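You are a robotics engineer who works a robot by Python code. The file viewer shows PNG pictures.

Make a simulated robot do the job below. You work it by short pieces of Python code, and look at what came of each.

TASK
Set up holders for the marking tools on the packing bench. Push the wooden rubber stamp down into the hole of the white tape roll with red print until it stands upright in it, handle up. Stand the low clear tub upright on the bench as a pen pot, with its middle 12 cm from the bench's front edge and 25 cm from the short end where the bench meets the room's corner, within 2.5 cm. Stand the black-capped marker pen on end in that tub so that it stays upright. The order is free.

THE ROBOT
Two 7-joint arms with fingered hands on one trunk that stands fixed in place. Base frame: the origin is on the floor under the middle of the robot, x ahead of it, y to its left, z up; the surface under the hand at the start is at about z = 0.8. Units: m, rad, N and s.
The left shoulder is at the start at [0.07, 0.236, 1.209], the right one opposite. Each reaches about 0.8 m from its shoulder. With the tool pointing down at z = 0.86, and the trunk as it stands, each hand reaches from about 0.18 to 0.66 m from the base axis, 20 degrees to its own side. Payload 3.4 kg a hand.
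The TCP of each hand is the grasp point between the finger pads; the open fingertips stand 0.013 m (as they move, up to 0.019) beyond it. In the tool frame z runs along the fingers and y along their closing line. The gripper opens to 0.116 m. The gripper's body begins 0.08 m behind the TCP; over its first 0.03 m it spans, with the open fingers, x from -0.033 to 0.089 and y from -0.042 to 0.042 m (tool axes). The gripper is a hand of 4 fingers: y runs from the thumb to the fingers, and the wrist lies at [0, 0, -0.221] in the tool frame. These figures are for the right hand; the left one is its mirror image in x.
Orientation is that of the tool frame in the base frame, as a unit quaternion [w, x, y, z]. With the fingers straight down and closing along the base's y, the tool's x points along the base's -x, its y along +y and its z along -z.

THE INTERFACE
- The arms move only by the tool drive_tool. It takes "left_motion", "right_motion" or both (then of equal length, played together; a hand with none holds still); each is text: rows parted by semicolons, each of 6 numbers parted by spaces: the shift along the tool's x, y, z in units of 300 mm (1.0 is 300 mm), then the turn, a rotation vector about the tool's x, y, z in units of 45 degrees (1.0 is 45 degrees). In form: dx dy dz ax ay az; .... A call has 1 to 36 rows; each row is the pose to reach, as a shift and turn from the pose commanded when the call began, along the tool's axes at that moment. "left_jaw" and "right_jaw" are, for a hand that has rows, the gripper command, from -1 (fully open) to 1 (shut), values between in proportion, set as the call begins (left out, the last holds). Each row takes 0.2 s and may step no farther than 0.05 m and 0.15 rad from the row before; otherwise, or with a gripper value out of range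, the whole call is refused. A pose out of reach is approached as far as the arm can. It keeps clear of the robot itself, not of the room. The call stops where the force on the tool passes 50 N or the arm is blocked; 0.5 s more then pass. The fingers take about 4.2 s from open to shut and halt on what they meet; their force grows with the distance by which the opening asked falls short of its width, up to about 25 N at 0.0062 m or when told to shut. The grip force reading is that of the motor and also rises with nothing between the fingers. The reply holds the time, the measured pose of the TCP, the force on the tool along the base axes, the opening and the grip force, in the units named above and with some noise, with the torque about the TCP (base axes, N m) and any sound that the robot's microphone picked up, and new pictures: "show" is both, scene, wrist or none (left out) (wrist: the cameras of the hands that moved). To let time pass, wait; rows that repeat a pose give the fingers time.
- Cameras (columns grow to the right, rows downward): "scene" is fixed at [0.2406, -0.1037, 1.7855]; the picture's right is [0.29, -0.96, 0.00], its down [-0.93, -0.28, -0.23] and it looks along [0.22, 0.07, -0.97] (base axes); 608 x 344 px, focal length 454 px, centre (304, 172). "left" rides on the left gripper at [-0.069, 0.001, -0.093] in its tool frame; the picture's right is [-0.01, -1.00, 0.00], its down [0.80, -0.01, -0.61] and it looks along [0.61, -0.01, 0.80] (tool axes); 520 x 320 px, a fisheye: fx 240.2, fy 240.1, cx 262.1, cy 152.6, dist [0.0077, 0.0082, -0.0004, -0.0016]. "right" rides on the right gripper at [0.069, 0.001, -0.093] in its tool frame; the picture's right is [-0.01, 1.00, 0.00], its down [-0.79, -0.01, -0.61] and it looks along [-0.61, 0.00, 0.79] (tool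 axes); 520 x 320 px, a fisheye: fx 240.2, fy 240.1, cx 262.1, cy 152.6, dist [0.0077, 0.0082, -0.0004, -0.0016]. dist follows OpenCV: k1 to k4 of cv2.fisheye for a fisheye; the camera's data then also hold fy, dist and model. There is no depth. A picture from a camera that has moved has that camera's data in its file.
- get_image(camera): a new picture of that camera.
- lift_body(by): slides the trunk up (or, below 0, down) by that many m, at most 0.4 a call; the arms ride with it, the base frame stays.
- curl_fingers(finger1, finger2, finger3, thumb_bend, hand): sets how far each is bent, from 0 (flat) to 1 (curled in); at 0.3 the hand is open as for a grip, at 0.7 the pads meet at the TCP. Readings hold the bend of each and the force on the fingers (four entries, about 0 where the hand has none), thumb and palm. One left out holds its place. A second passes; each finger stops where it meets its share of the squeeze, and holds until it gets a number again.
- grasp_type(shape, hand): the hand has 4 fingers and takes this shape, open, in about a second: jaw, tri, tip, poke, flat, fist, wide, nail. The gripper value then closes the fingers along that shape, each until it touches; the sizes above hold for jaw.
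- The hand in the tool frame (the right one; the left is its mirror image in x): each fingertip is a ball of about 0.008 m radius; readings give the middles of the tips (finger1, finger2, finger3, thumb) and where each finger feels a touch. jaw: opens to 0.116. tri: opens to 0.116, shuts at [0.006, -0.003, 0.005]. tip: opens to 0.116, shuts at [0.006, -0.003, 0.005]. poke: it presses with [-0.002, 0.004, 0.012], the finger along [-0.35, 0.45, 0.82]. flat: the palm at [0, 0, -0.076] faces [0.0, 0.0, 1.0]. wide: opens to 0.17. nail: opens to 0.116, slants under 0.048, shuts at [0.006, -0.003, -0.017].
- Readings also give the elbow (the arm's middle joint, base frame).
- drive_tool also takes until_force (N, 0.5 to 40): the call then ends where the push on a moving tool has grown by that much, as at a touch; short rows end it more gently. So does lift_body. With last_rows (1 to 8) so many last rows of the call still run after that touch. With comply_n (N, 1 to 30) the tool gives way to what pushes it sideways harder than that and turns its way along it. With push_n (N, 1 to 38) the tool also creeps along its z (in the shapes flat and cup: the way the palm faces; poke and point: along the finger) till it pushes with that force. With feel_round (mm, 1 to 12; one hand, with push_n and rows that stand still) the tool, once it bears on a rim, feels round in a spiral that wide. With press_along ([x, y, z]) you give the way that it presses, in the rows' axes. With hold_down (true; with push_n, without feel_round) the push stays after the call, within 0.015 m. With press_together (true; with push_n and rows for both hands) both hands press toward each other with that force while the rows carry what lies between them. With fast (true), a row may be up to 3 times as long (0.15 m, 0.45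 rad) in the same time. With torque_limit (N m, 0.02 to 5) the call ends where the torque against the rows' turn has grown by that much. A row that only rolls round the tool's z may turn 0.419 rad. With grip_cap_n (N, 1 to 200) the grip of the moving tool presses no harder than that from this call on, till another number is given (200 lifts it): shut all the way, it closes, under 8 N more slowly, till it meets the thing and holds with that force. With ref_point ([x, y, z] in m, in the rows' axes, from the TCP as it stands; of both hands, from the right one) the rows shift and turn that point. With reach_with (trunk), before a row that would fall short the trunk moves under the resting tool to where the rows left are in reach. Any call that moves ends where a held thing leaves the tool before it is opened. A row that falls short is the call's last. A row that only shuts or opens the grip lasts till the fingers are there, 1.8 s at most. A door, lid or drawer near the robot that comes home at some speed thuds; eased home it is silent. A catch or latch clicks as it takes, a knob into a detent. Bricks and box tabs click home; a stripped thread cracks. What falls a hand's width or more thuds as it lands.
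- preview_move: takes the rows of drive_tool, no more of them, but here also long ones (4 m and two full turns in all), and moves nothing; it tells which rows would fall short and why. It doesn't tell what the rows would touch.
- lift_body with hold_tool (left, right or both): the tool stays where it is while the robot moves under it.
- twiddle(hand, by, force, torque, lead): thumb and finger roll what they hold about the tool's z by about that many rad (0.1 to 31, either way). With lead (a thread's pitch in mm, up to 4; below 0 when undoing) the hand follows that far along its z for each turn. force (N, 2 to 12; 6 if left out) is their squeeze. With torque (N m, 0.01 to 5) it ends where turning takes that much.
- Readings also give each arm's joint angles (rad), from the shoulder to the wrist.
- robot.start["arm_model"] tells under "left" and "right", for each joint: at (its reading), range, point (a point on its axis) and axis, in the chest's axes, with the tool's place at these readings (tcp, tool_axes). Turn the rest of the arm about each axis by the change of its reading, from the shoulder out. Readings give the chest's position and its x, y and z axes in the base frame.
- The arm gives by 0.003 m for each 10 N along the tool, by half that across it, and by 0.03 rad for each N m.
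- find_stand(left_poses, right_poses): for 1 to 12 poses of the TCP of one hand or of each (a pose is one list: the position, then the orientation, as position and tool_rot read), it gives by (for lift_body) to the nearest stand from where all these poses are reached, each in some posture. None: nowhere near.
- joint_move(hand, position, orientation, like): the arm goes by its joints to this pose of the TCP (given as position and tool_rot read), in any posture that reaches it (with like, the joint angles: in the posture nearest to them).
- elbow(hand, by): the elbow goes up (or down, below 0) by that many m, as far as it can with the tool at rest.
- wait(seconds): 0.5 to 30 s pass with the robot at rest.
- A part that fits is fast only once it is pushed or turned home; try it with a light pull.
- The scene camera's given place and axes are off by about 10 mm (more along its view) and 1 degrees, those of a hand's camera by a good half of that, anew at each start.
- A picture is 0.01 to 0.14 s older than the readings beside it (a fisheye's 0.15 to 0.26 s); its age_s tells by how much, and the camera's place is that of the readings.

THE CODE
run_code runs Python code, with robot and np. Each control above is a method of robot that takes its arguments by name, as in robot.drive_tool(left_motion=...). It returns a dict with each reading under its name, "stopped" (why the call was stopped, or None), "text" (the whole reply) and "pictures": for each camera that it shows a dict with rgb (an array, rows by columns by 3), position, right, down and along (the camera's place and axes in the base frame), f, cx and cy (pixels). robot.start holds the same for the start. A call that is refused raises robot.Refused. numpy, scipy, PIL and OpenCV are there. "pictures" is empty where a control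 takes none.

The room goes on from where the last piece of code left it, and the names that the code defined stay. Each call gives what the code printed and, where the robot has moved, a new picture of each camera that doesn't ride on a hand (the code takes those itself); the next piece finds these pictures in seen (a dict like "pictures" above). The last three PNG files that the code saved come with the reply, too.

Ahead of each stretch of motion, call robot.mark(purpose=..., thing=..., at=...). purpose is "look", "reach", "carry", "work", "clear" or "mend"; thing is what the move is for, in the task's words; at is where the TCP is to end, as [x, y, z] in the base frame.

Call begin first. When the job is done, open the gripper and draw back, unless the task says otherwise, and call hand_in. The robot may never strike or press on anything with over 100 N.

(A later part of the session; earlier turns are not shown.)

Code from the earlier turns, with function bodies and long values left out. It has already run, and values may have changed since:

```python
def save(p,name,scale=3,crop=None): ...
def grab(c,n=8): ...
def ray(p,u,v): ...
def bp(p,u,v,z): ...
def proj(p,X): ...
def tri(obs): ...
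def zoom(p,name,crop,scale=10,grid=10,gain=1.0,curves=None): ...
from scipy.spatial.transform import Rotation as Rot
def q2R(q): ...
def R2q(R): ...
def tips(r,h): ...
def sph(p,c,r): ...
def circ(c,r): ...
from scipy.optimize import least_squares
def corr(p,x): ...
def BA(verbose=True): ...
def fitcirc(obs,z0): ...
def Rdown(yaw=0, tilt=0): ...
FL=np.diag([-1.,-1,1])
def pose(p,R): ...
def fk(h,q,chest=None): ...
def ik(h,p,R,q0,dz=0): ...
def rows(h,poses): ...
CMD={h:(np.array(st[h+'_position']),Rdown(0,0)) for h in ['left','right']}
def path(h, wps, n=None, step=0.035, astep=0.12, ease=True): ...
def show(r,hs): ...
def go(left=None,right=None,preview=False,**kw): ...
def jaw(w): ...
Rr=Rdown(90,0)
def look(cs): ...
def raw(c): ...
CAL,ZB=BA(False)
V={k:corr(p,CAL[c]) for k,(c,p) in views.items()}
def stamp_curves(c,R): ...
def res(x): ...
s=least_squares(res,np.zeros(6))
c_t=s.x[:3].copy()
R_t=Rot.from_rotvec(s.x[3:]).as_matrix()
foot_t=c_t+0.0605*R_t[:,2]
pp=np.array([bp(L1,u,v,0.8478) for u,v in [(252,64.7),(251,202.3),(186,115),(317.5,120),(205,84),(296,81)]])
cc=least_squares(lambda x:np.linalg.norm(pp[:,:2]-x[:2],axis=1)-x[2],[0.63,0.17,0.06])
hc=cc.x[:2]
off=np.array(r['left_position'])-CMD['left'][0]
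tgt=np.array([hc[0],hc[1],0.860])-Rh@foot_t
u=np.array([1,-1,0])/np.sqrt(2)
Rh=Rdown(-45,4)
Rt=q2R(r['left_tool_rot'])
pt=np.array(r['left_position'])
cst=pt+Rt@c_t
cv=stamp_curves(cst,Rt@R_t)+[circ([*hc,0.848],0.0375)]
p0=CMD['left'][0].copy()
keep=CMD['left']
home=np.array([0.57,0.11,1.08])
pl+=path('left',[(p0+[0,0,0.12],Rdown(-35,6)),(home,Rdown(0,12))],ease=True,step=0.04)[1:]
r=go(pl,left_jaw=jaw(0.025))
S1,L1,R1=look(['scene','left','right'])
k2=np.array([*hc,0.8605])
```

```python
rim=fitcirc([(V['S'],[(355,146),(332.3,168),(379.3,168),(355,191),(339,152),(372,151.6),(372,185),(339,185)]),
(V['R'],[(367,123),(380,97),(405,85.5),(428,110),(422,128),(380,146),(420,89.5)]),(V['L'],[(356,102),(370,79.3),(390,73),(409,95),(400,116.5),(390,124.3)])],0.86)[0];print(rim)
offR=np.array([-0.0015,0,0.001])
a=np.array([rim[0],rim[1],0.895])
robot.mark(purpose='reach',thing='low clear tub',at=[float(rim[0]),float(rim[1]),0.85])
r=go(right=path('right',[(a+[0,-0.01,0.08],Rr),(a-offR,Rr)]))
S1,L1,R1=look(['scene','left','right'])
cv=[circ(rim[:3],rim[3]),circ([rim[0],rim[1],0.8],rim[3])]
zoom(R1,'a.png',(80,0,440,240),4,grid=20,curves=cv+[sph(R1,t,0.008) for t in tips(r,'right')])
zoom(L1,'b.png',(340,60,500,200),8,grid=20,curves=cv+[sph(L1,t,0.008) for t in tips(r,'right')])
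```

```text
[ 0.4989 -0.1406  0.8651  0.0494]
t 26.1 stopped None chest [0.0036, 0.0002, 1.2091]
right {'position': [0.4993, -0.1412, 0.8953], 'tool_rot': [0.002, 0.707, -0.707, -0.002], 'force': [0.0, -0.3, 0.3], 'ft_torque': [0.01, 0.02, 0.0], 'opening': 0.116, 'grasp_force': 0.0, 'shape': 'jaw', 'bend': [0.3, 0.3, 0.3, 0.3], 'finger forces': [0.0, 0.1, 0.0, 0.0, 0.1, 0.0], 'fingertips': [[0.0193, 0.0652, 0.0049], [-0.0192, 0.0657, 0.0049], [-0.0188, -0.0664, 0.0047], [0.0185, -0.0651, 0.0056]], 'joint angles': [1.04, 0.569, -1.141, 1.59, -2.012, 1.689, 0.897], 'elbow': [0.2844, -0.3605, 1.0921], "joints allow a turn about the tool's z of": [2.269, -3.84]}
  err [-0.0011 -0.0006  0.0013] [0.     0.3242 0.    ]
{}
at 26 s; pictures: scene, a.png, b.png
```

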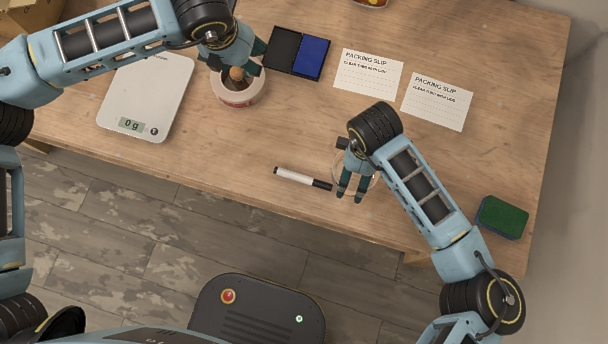

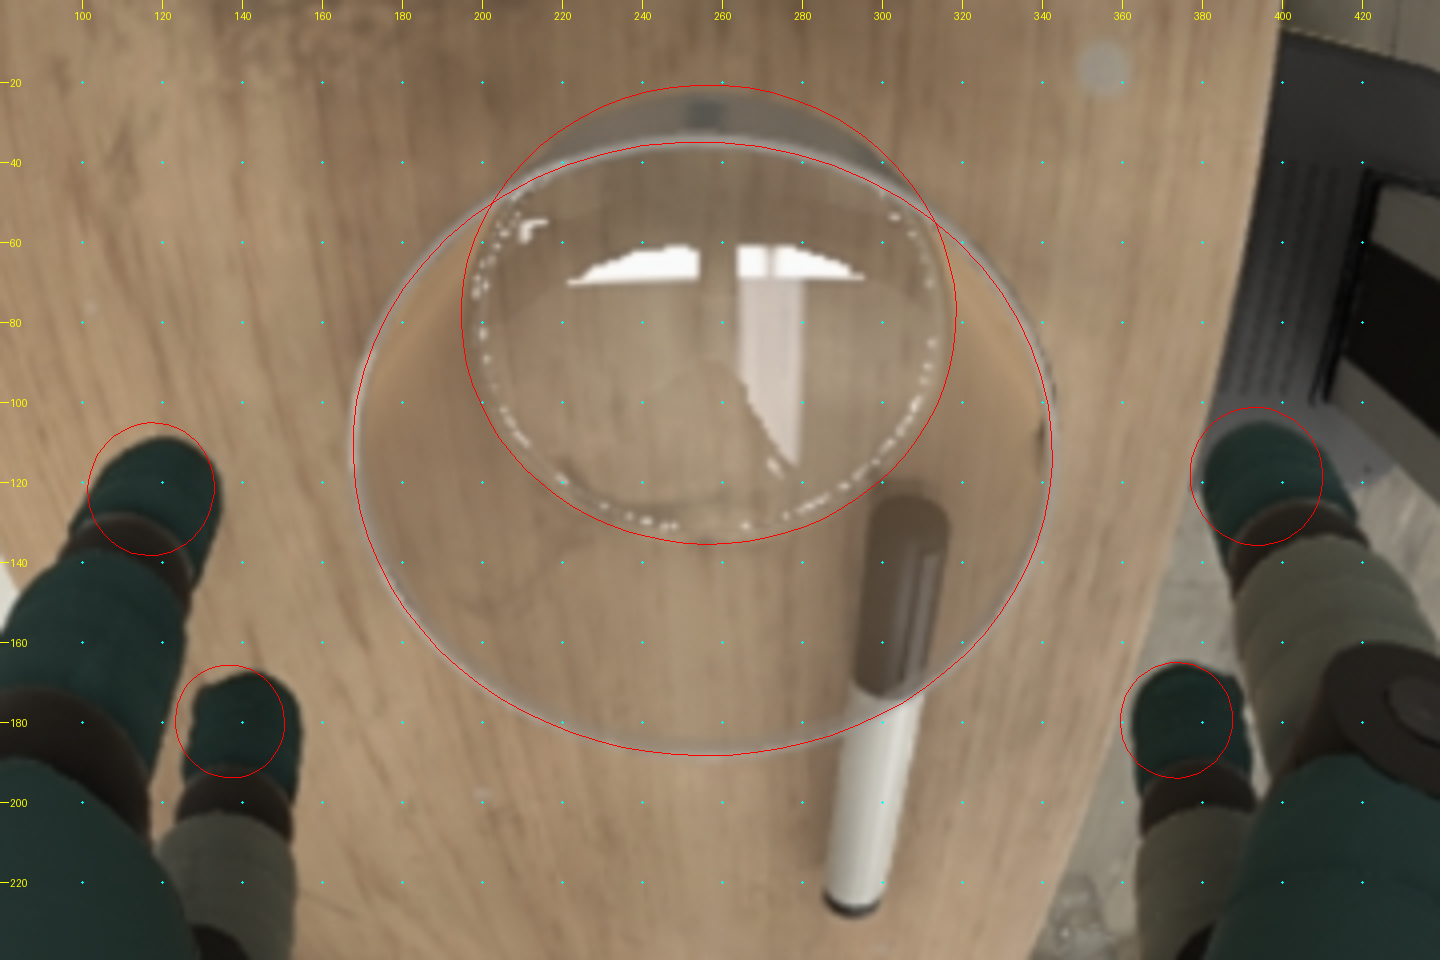

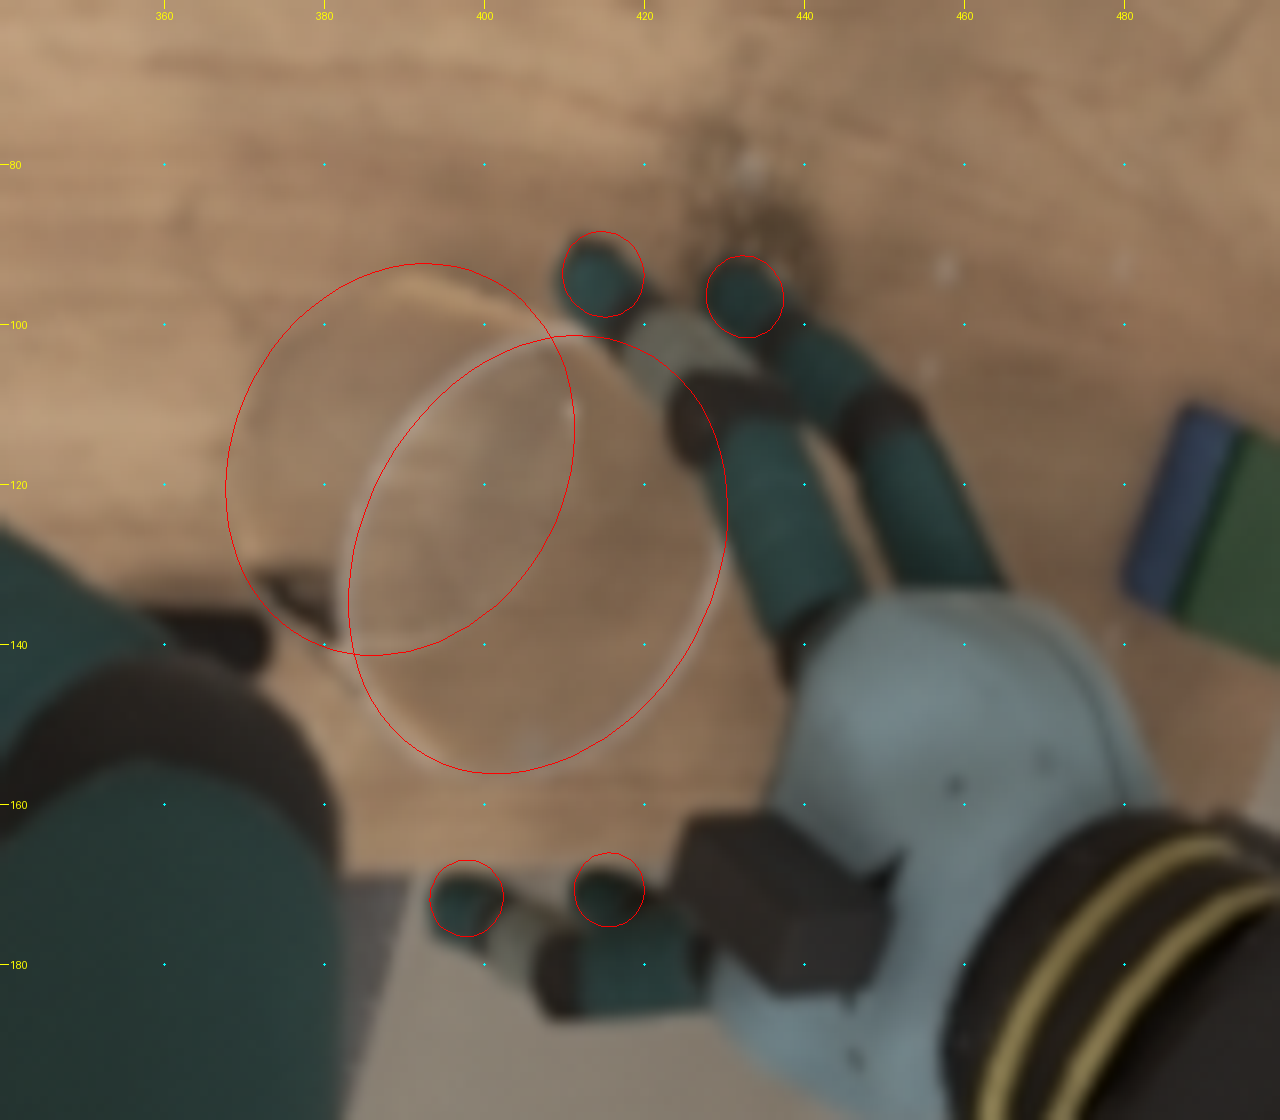

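```python
R_mk=R1
p=CMD['right'][0].copy();p[2]=0.848
r=go(right=path('right',[(p,Rr)],step=0.02))
r=go(right=[(p,Rr)],right_jaw=1,grip_cap_n=8)
R1,=look(['right'])
zoom(R1,'a.png',(60,20,460,300),4,grid=20,curves=cv+[sph(R1,t,0.008) for t in tips(r,'right')])
print('front',[bp(V['L'],*uv,ZB) for uv in [(483,138),(400,135.8),(330,135.2)]],'side',[bp(V['S'],*uv,ZB) for uv in [(571,16.5),(547.5,150)]],[bp(V['R'],*uv,ZB) for uv in [(111.5,36.5),(140,143)]])
```

```text
t 27.6 stopped None chest [0.0036, 0.0003, 1.2091]
right {'position': [0.5005, -0.1405, 0.8499], 'tool_rot': [0.002, 0.707, -0.707, -0.001], 'force': [-0.3, 0.6, -0.4], 'ft_torque': [0.02, 0.02, -0.03], 'opening': 0.116, 'grasp_force': 0.1, 'shape': 'jaw', 'bend': [0.3, 0.3, 0.3, 0.3], 'finger forces': [0.0, 0.0, 0.0, 0.0, 0.0, 0.1], 'fingertips': [[0.0193, 0.0652, 0.0049], [-0.0192, 0.0657, 0.0049], [-0.0188, -0.0664, 0.0047], [0.0185, -0.0651, 0.0056]], 'joint angles': [0.983, 0.548, -1.187, 1.52, -2.065, 1.592, 0.869], 'elbow': [0.28, -0.3553, 1.0805], "joints allow a turn about the tool's z of": [2.443, -3.84]}
  err [0.0001 0.0001 0.0019] [-0.081   0.2431  0.    ]
{}
t 29.4 stopped None chest [0.0036, 0.0003, 1.2091]
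right {'position': [0.5005, -0.1405, 0.8499], 'tool_rot': [0.002, 0.707, -0.707, -0.002], 'force': [-0.9, 0.4, 0.1], 'mean force': [-0.06, -0.22, -0.02], 'ft_torque': [0.01, -0.03, 0.0], 'opening': 0.0882, 'grasp_force': 7.6, 'shape': 'jaw', 'bend': [0.4, 0.4, 0.4, 0.4], 'finger forces': [7.8, 7.1, 7.1, 0.1, 7.7, 0.0], 'fingertips': [[0.0187, 0.0524, 0.0045], [-0.0188, 0.0521, 0.0048], [-0.0193, -0.0512, 0.0049], [0.0189, -0.0508, 0.0055]], 'touch': [[0.0165, 0.0455, -0.0152], [-0.0176, 0.0463, 0.0038], [-0.0169, -0.045, 0.0052], [0.0168, -0.0453, 0.0039]], 'joint angles': [0.983, 0.548, -1.185, 1.52, -2.066, 1.592, 0.869], 'elbow': [0.28, -0.3553, 1.0805], "joints allow a turn about the tool's z of": [2.443, -3.84]}
  err [0.0001 0.0001 0.0019] [0.     0.3242 0.    ]
{}
front [array([ 0.391 , -0.5478,  0.7998]), array([ 0.3889, -0.2471,  0.7998]), array([ 0.3874, -0.0805,  0.7998])] side [array([ 1.0415, -0.5458,  0.7998]), array([ 0.6853, -0.5479,  0.7998])] [array([ 0.3896, -0.5459,  0.7998]), array([ 0.5806, -0.546 ,  0.7998])]
at 29 s; pictures: scene, a.png
```

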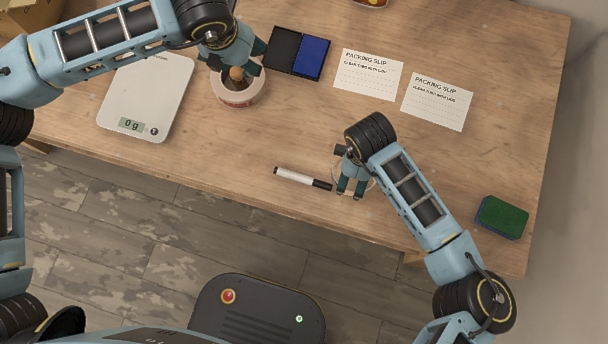

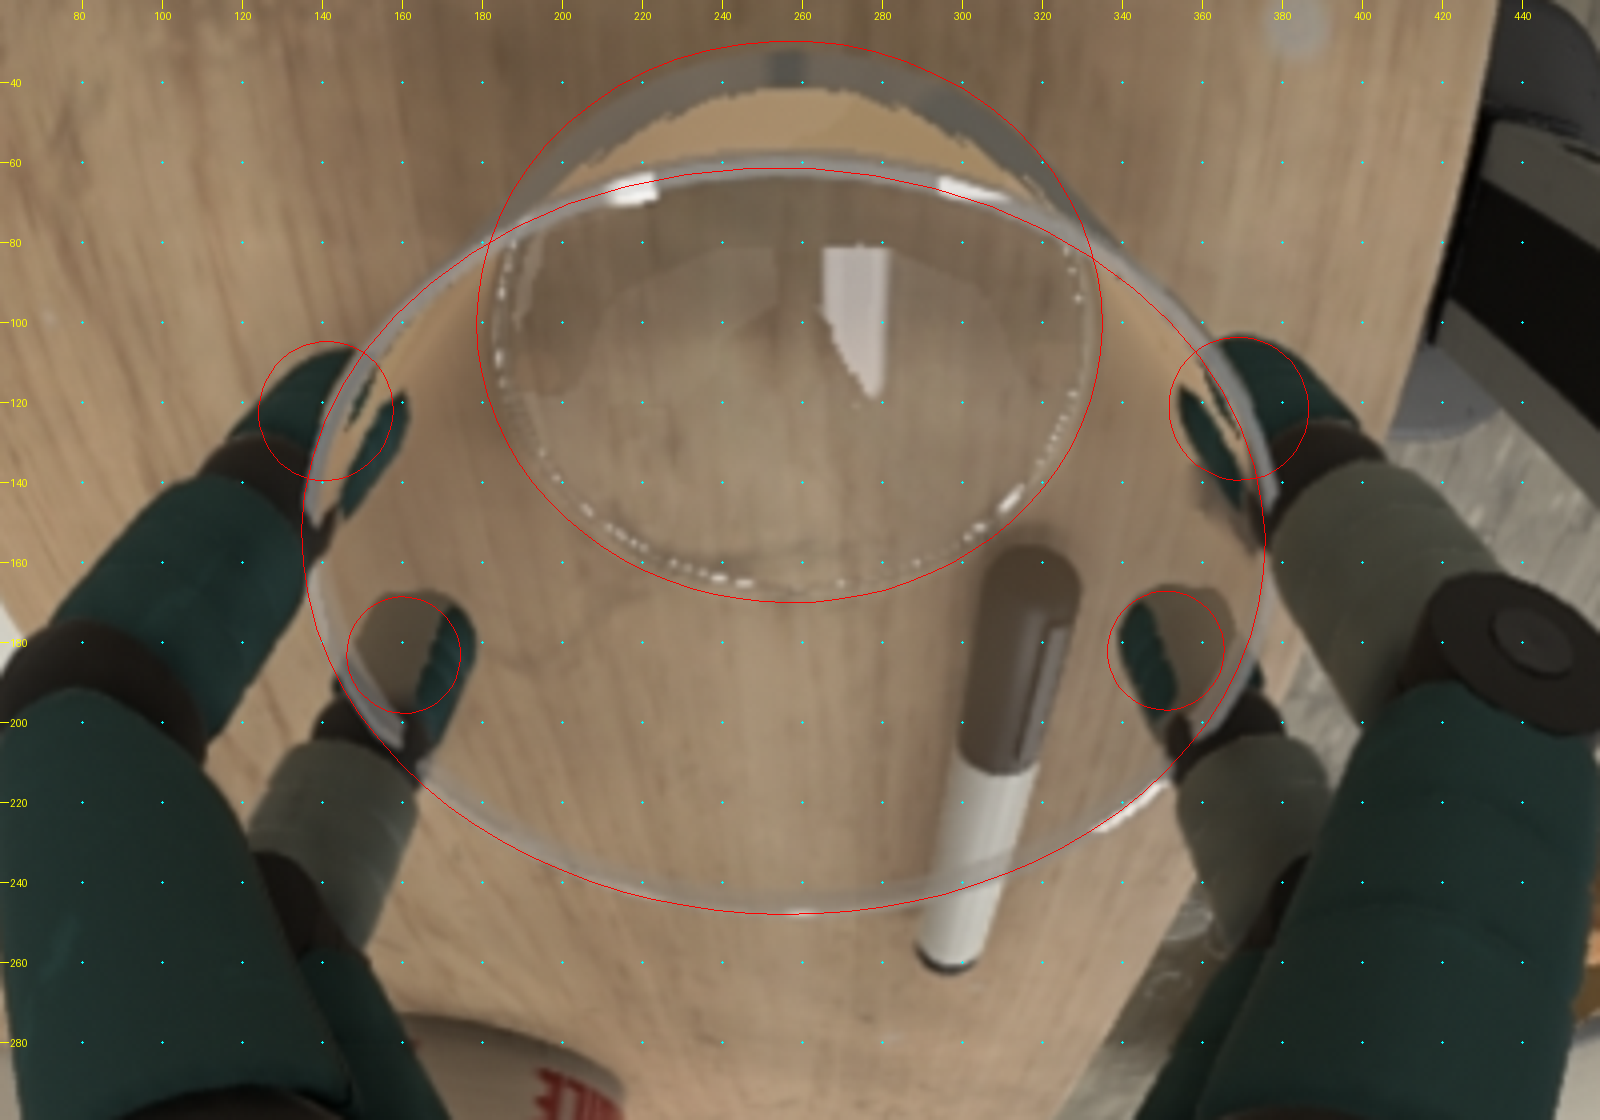

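```python
p0=CMD['right'][0].copy()
tubT=np.array([0.509,-0.296,0.80])
p1=p0+np.r_[tubT[:2]-rim[:2],0]
robot.mark(purpose='carry',thing='low clear tub',at=[float(v) for v in p1])
r=go(right=path('right',[(p0+[0.002,-0.003,0.035],Rr),(p1+[0,0,0.035],Rr),(p1+[0,0,0.006],Rr)],step=0.028))
r=go(right=[(p1+[0,0,d],Rr) for d in [0.004,0.002,0.0005,-0.001,-0.002]],until_force=2.5)
S1,R1=look(['scene','right'])
cv=[circ([*tubT[:2],0.865],rim[3]),circ(tubT,rim[3])]
zoom(R1,'a.png',(60,20,460,300),4,grid=20,curves=cv+[sph(R1,t,0.008) for t in tips(r,'right')])
```

```text
t 32.5 stopped None chest [0.0035, -0.0003, 1.2091]
right {'position': [0.5108, -0.2953, 0.8559], 'tool_rot': [0.002, 0.708, -0.706, 0.0], 'force': [-1.1, -0.3, 0.0], 'ft_torque': [-0.01, -0.01, 0.02], 'opening': 0.0883, 'grasp_force': 8.0, 'shape': 'jaw', 'bend': [0.4, 0.4, 0.4, 0.4], 'finger forces': [7.8, 7.1, 6.9, 0.0, 7.7, 0.0], 'fingertips': [[0.0187, 0.0524, 0.0045], [-0.0188, 0.0521, 0.0048], [-0.0193, -0.0512, 0.0049], [0.0189, -0.0508, 0.0055]], 'touch': [[0.0171, 0.0453, -0.0144], [-0.0178, 0.0462, 0.0039], [-0.0178, -0.0438, 0.0035], [0.0173, -0.0456, 0.0039]], 'joint angles': [0.948, 0.876, -1.098, 1.508, -1.955, 1.52, 0.546], 'elbow': [0.2353, -0.4316, 1.1088], "joints allow a turn about the tool's z of": [2.967, -3.491]}
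  err [0.0003 0.0007 0.0019] [-0.1621  0.1621  0.1621]
{}
t 34.2 stopped stopped in row 5 (right hand): the force on the tool changed by as much as was asked; the commanded pose now lies on the row's line, as far along as the tool got chest [0.0041, -0.0016, 1.2085]
right {'position': [0.5103, -0.2954, 0.8488], 'tool_rot': [0.001, 0.708, -0.706, 0.0], 'force': [0.1, -0.2, 0.2], 'ft_torque': [0.02, -0.03, -0.04], 'opening': 0.0882, 'grasp_force': 7.7, 'shape': 'jaw', 'bend': [0.4, 0.4, 0.4, 0.4], 'finger forces': [7.9, 7.2, 7.1, 0.1, 7.8, 0.0], 'fingertips': [[0.0187, 0.0524, 0.0045], [-0.0188, 0.0521, 0.0048], [-0.0193, -0.0512, 0.0049], [0.0189, -0.0508, 0.0055]], 'touch': [[0.0178, 0.0469, -0.0147], [-0.0171, 0.0459, 0.0045], [-0.0172, -0.0451, 0.0044], [0.0171, -0.0463, 0.0039]], 'joint angles': [0.937, 0.873, -1.103, 1.504, -1.962, 1.506, 0.55], 'elbow': [0.2363, -0.4287, 1.1022], "joints allow a turn about the tool's z of": [2.967, -3.491]}
  err [-0.0002  0.0006  0.0028] [-0.081   0.081   0.1621]
{'stopped in row 5 (right hand)': "the force on the tool changed by as much as was asked; the commanded pose now lies on the row's line, as far along as the tool got"}
at 34 s; pictures: scene, a.png
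```

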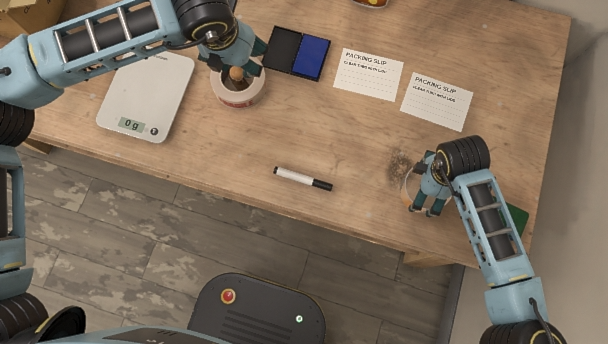

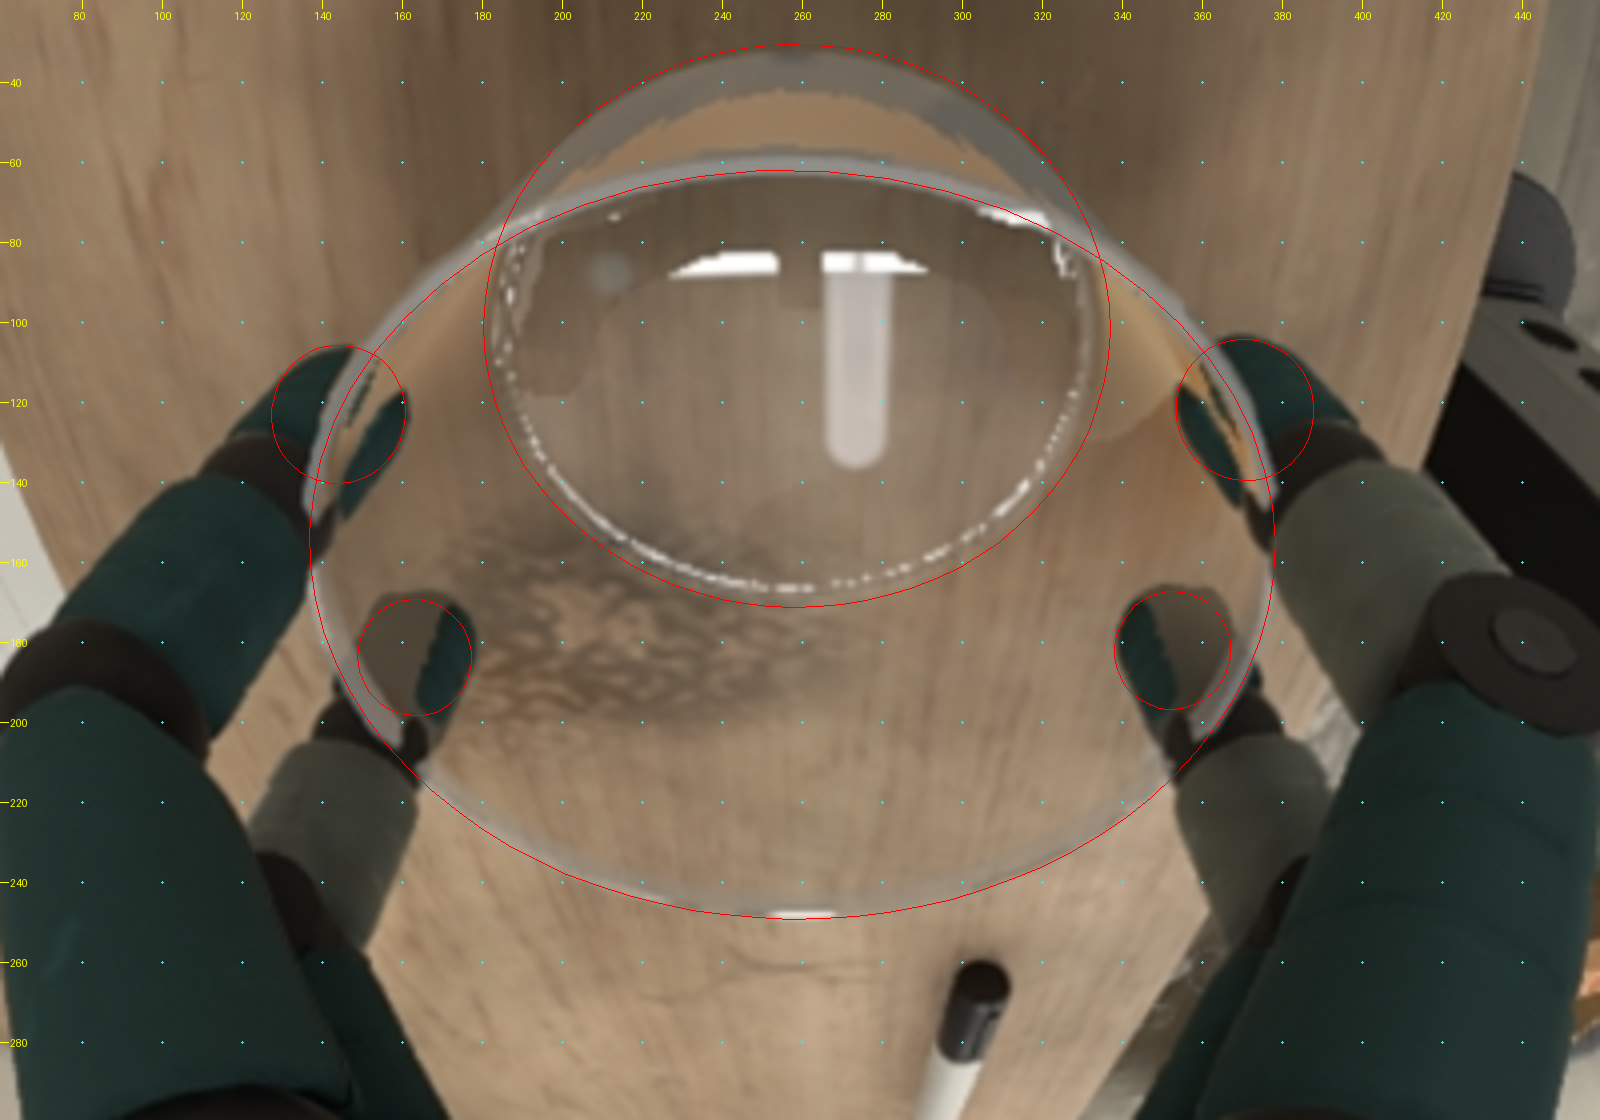

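```python
p0=CMD['right'][0].copy()
robot.mark(purpose='clear',thing='low clear tub',at=[float(v) for v in p0+[0,0,0.045]])
r=go(right=[(p0+[0,0,d],Rr) for d in [0,0,0.0,0.003,0.012,0.028,0.045]],right_jaw=-1)
tail=tri([(V['S'],273.5,169.3),(V['L'],277,104.5)])[0];cape=tri([(V['S'],331.5,187.3),(V['L'],348.5,107.2),(V['R'],408,77)])[0]
ax=(cape-tail);ax[2]=0;ax/=np.linalg.norm(ax);print(tail,cape,ax)
yaw=np.degrees(np.arctan2(-ax[1],-ax[0]));Rm=Rdown(yaw,0)
gm=tail+0.1015*ax;gm[2]=0.814
robot.mark(purpose='reach',thing='black-capped marker pen',at=[float(v) for v in gm])
r=go(right=path('right',[(CMD['right'][0]+[-0.01,0.04,0.025],Rr),(gm+[0,-0.01,0.10],Rm),(gm+[0,0,0.03],Rm)],step=0.028),right_jaw=jaw(0.036))
S1,L1,R1=look(['scene','left','right'])
cv=[np.array([tail,cape])]
zoom(R1,'a.png',(160,30,360,260),6,grid=10,curves=cv+[sph(R1,t,0.008) for t in tips(r,'right')])
zoom(L1,'b.png',(300,60,520,200),6,grid=20,curves=[circ([*tubT[:2],0.865],rim[3])])
```

```text
t 37.0 stopped None chest [0.004, -0.0016, 1.2085]
right {'position': [0.5085, -0.2951, 0.8945], 'tool_rot': [0.001, 0.708, -0.706, 0.001], 'force': [-0.5, -0.4, -0.7], 'ft_torque': [0.02, 0.03, 0.02], 'opening': 0.1161, 'grasp_force': 0.1, 'shape': 'jaw', 'bend': [0.3, 0.3, 0.3, 0.3], 'finger forces': [0.1, 0.0, 0.1, 0.0, 0.0, 0.0], 'fingertips': [[0.0187, 0.0665, 0.0047], [-0.0186, 0.0662, 0.0048], [-0.019, -0.0661, 0.0056], [0.0191, -0.0652, 0.0053]], 'joint angles': [0.998, 0.901, -1.068, 1.564, -1.918, 1.602, 0.567], 'elbow': [0.2358, -0.4365, 1.1171], "joints allow a turn about the tool's z of": [2.443, -3.491]}
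  err [-0.0018  0.0003  0.0007] [-0.1621  0.      0.1621]
{}
[0.459  0.0306 0.809 ] [ 0.4567 -0.1039  0.8082] [-0.0172 -0.9999  0.    ]
t 40.4 stopped None chest [0.0034, 0.0005, 1.2081]
right {'position': [0.4574, -0.0701, 0.844], 'tool_rot': [0.0, -0.701, 0.713, -0.002], 'force': [-0.6, 0.6, -0.8], 'ft_torque': [0.02, 0.01, 0.03], 'opening': 0.0349, 'grasp_force': 0.0, 'shape': 'jaw', 'bend': [0.58, 0.58, 0.58, 0.58], 'finger forces': [0.0, 0.0, 0.0, 0.1, 0.0, 0.0], 'fingertips': [[0.0186, 0.0262, 0.0052], [-0.0189, 0.0263, 0.0049], [-0.0196, -0.0253, 0.005], [0.0194, -0.0257, 0.0048]], 'joint angles': [0.963, 0.435, -1.257, 1.62, -2.121, 1.62, 1.1], 'elbow': [0.2889, -0.3284, 1.069], "joints allow a turn about the tool's z of": [2.269, -4.189]}
  err [0.0002 0.0008 0.    ] [-0.1635 -0.1607  0.014 ]
{}
at 40 s; pictures: scene, a.png, b.png
```

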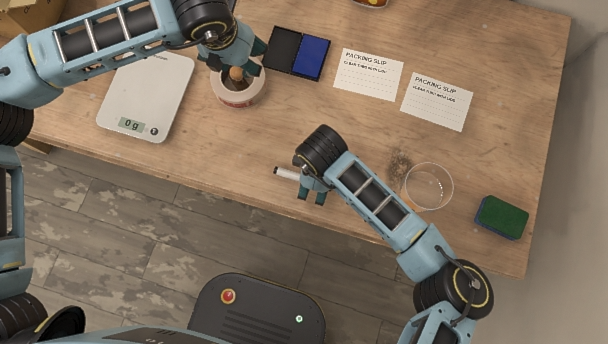

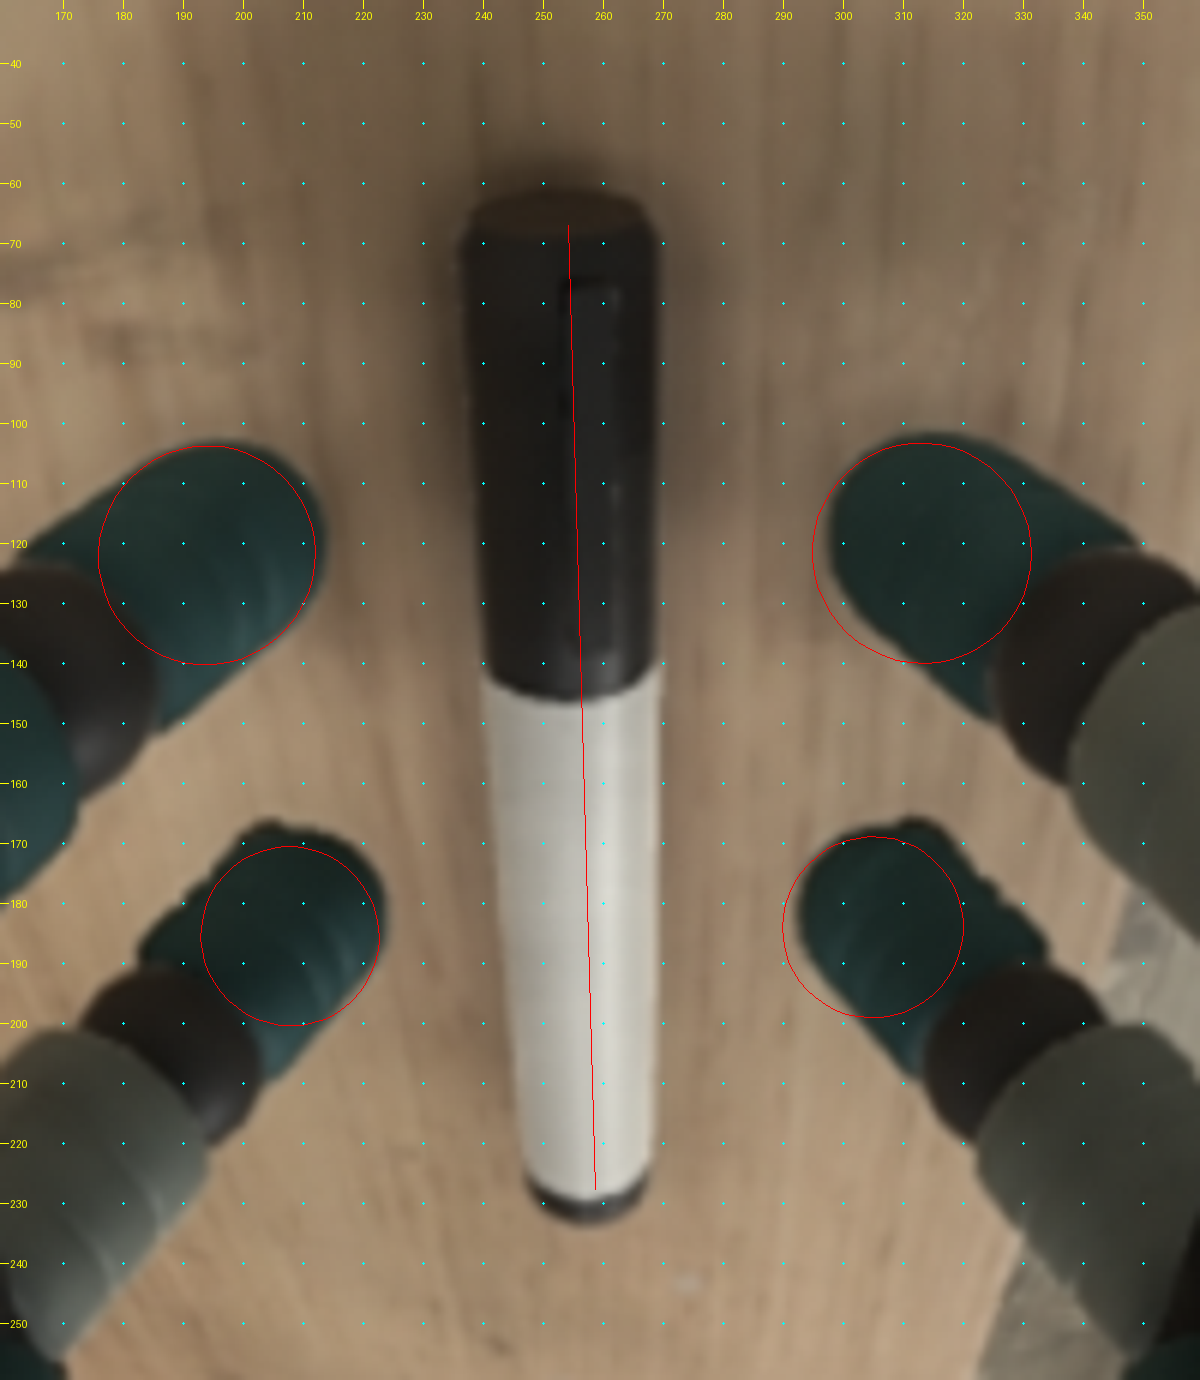

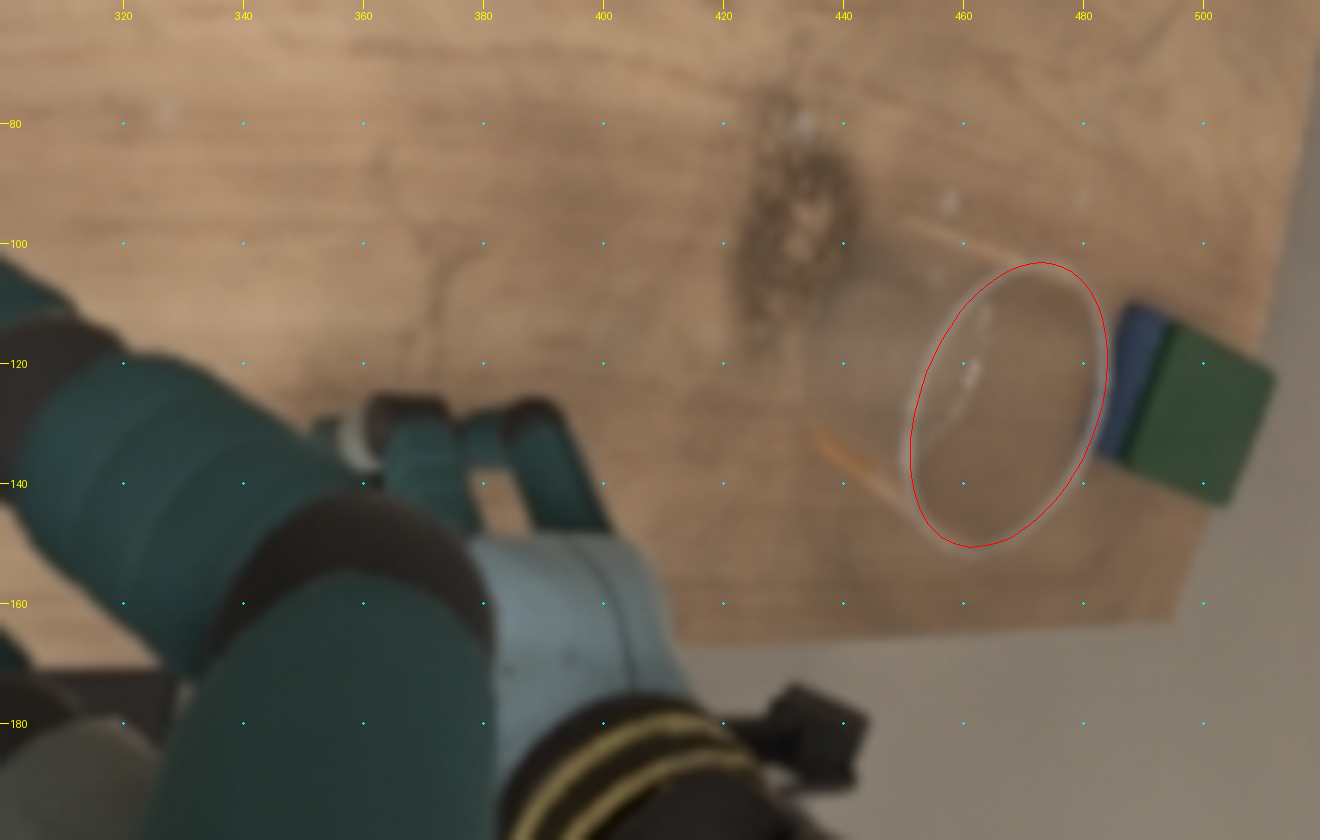

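```python
for v,w in [(72,33.5),(142,29.3),(222,21.5)]:
    X=bp(R1,255,v,0.809);th=np.radians(abs(v-152.6)/240*57.3)+1e-6;print(np.linalg.norm(X-R1['position'])*w/240.2*np.sin(th)/th)
p=gm+[0.0012,0,0];p[2]=0.8132
r=go(right=[(np.r_[p[:2],z],Rm) for z in [0.839,0.834,0.829,0.824,0.820,0.817,0.815,0.8132]],until_force=2.5,right_jaw=jaw(0.028))
R2,=look(['right'])
zoom(R2,'a.png',(160,50,360,280),6,grid=10,curves=cv+[sph(R2,t,0.008) for t in tips(r,'right')])
```

```text
0.017174455079392265
0.01768519145584849
0.01778342490678975
t 42.8 stopped stopped in row 8 (right hand): the force on the tool changed by as much as was asked; the commanded pose now lies on the row's line, as far along as the tool got chest [0.0036, 0.0004, 1.2081]
right {'position': [0.4587, -0.07, 0.8139], 'tool_rot': [0.0, -0.701, 0.713, -0.002], 'force': [0.9, 0.8, 0.6], 'ft_torque': [0.05, 0.01, 0.04], 'opening': 0.027, 'grasp_force': 0.1, 'shape': 'jaw', 'bend': [0.6, 0.6, 0.61, 0.61], 'finger forces': [0.0, 0.0, 0.0, 0.1, 0.0, 0.1], 'fingertips': [[0.0192, 0.0218, 0.0048], [-0.0192, 0.0221, 0.0053], [-0.0191, -0.0212, 0.0041], [0.0188, -0.0218, 0.0042]], 'joint angles': [0.929, 0.421, -1.288, 1.555, -2.155, 1.55, 1.073], 'elbow': [0.2825, -0.3232, 1.0559], "joints allow a turn about the tool's z of": [2.269, -4.189]}
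  err [0.0003 0.0009 0.0007] [-0.1635 -0.1607  0.014 ]
{'stopped in row 8 (right hand)': "the force on the tool changed by as much as was asked; the commanded pose now lies on the row's line, as far along as the tool got"}
at 43 s; pictures: scene, a.png
```

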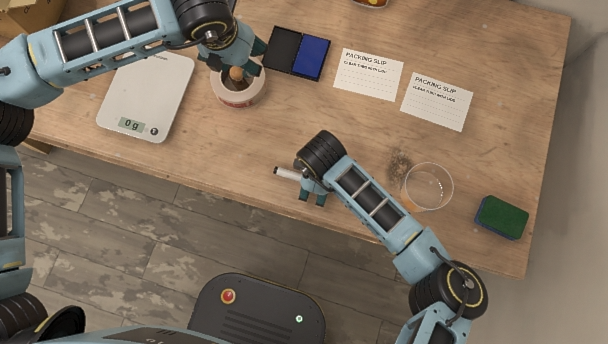

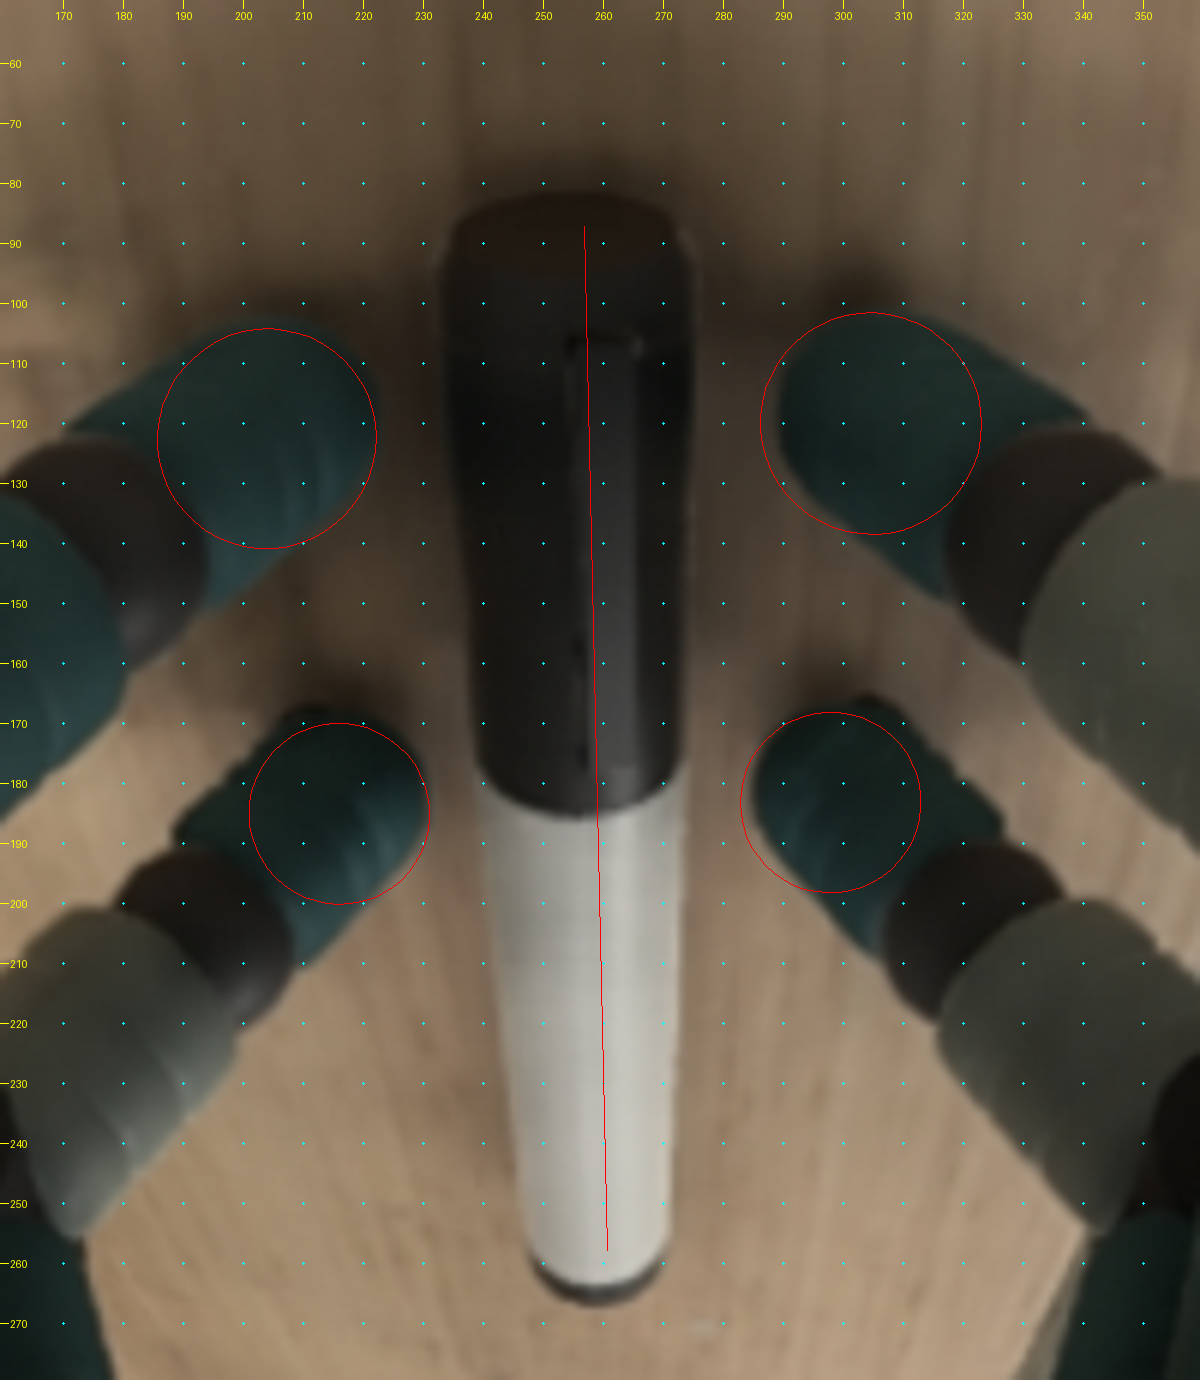

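```python
R_lying=R2;r_lying=r
p=CMD['right'][0]+Rm@np.array([0,-0.0007,-0.0003])
r=go(right=[(p,Rm)],right_jaw=1,grip_cap_n=5)
R2,=look(['right'])
zoom(R2,'a.png',(160,50,360,280),6,grid=10,curves=cv+[sph(R2,t,0.008) for t in tips(r,'right')])
def Rup(yaw): return Rdown(yaw,90)@FL
for yw in [20,0,-20,-40]:
    q,e,er,pts=ik('right',tubT+[0,0,0.104],Rup(yw),np.array([0.3,0.8,-0.8,2.0,-1.5,-0.5,0.0]));print(yw,q,round(e,4),round(er,3),pts[3],pts[5])
```

```text
t 44.0 stopped None chest [0.0034, 0.0004, 1.2081]
right {'position': [0.4578, -0.0718, 0.8144], 'tool_rot': [0.0, -0.701, 0.713, -0.002], 'force': [-0.9, -0.6, 0.9], 'ft_torque': [0.01, -0.03, -0.01], 'opening': 0.0123, 'grasp_force': 5.4, 'shape': 'jaw', 'bend': [0.65, 0.65, 0.65, 0.66], 'finger forces': [5.7, 5.0, 4.7, 0.2, 6.1, 0.0], 'fingertips': [[0.02, 0.0149, 0.0055], [-0.0202, 0.0154, 0.0053], [-0.0189, -0.0146, 0.0047], [0.0194, -0.0139, 0.0054]], 'touch': [[0.0187, 0.0091, 0.0049], [-0.0179, 0.0084, 0.0048], [-0.0189, -0.0097, 0.005], [0.0193, -0.009, 0.0045]], 'joint angles': [0.929, 0.424, -1.286, 1.557, -2.154, 1.552, 1.072], 'elbow': [0.2825, -0.3232, 1.0559], "joints allow a turn about the tool's z of": [2.269, -4.189]}
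  err [-0.0016 -0.0018  0.0002] [-0.1635 -0.1607  0.014 ]
{}
20 [-0.0499  1.1928 -0.7308  1.7956 -1.8448 -0.6271 -1.8847] 0.0 0.0 [ 0.0848 -0.4832  1.0879] [ 0.301  -0.3717  0.904 ]
0 [-0.4196  0.1995  0.0667  1.9202 -2.8323 -0.0645 -1.6699] 0.0 0.0 [-0.0136 -0.2921  0.9514] [ 0.2876 -0.296   0.904 ]
-20 [-0.3373 -0.3714  0.1909  1.9041 -2.7977 -0.0996 -2.1901] 0.0 0.0 [ 0.0109 -0.1418  0.9558] [ 0.3009 -0.2203  0.904 ]
-40 [-0.2301 -0.3714  0.0301  1.7379 -2.0679 -0.6147 -2.972 ] 0.0011 0.014 [ 0.0391 -0.1375  0.9525] [ 0.339  -0.1541  0.9002]
at 44 s; pictures: scene, a.png
```

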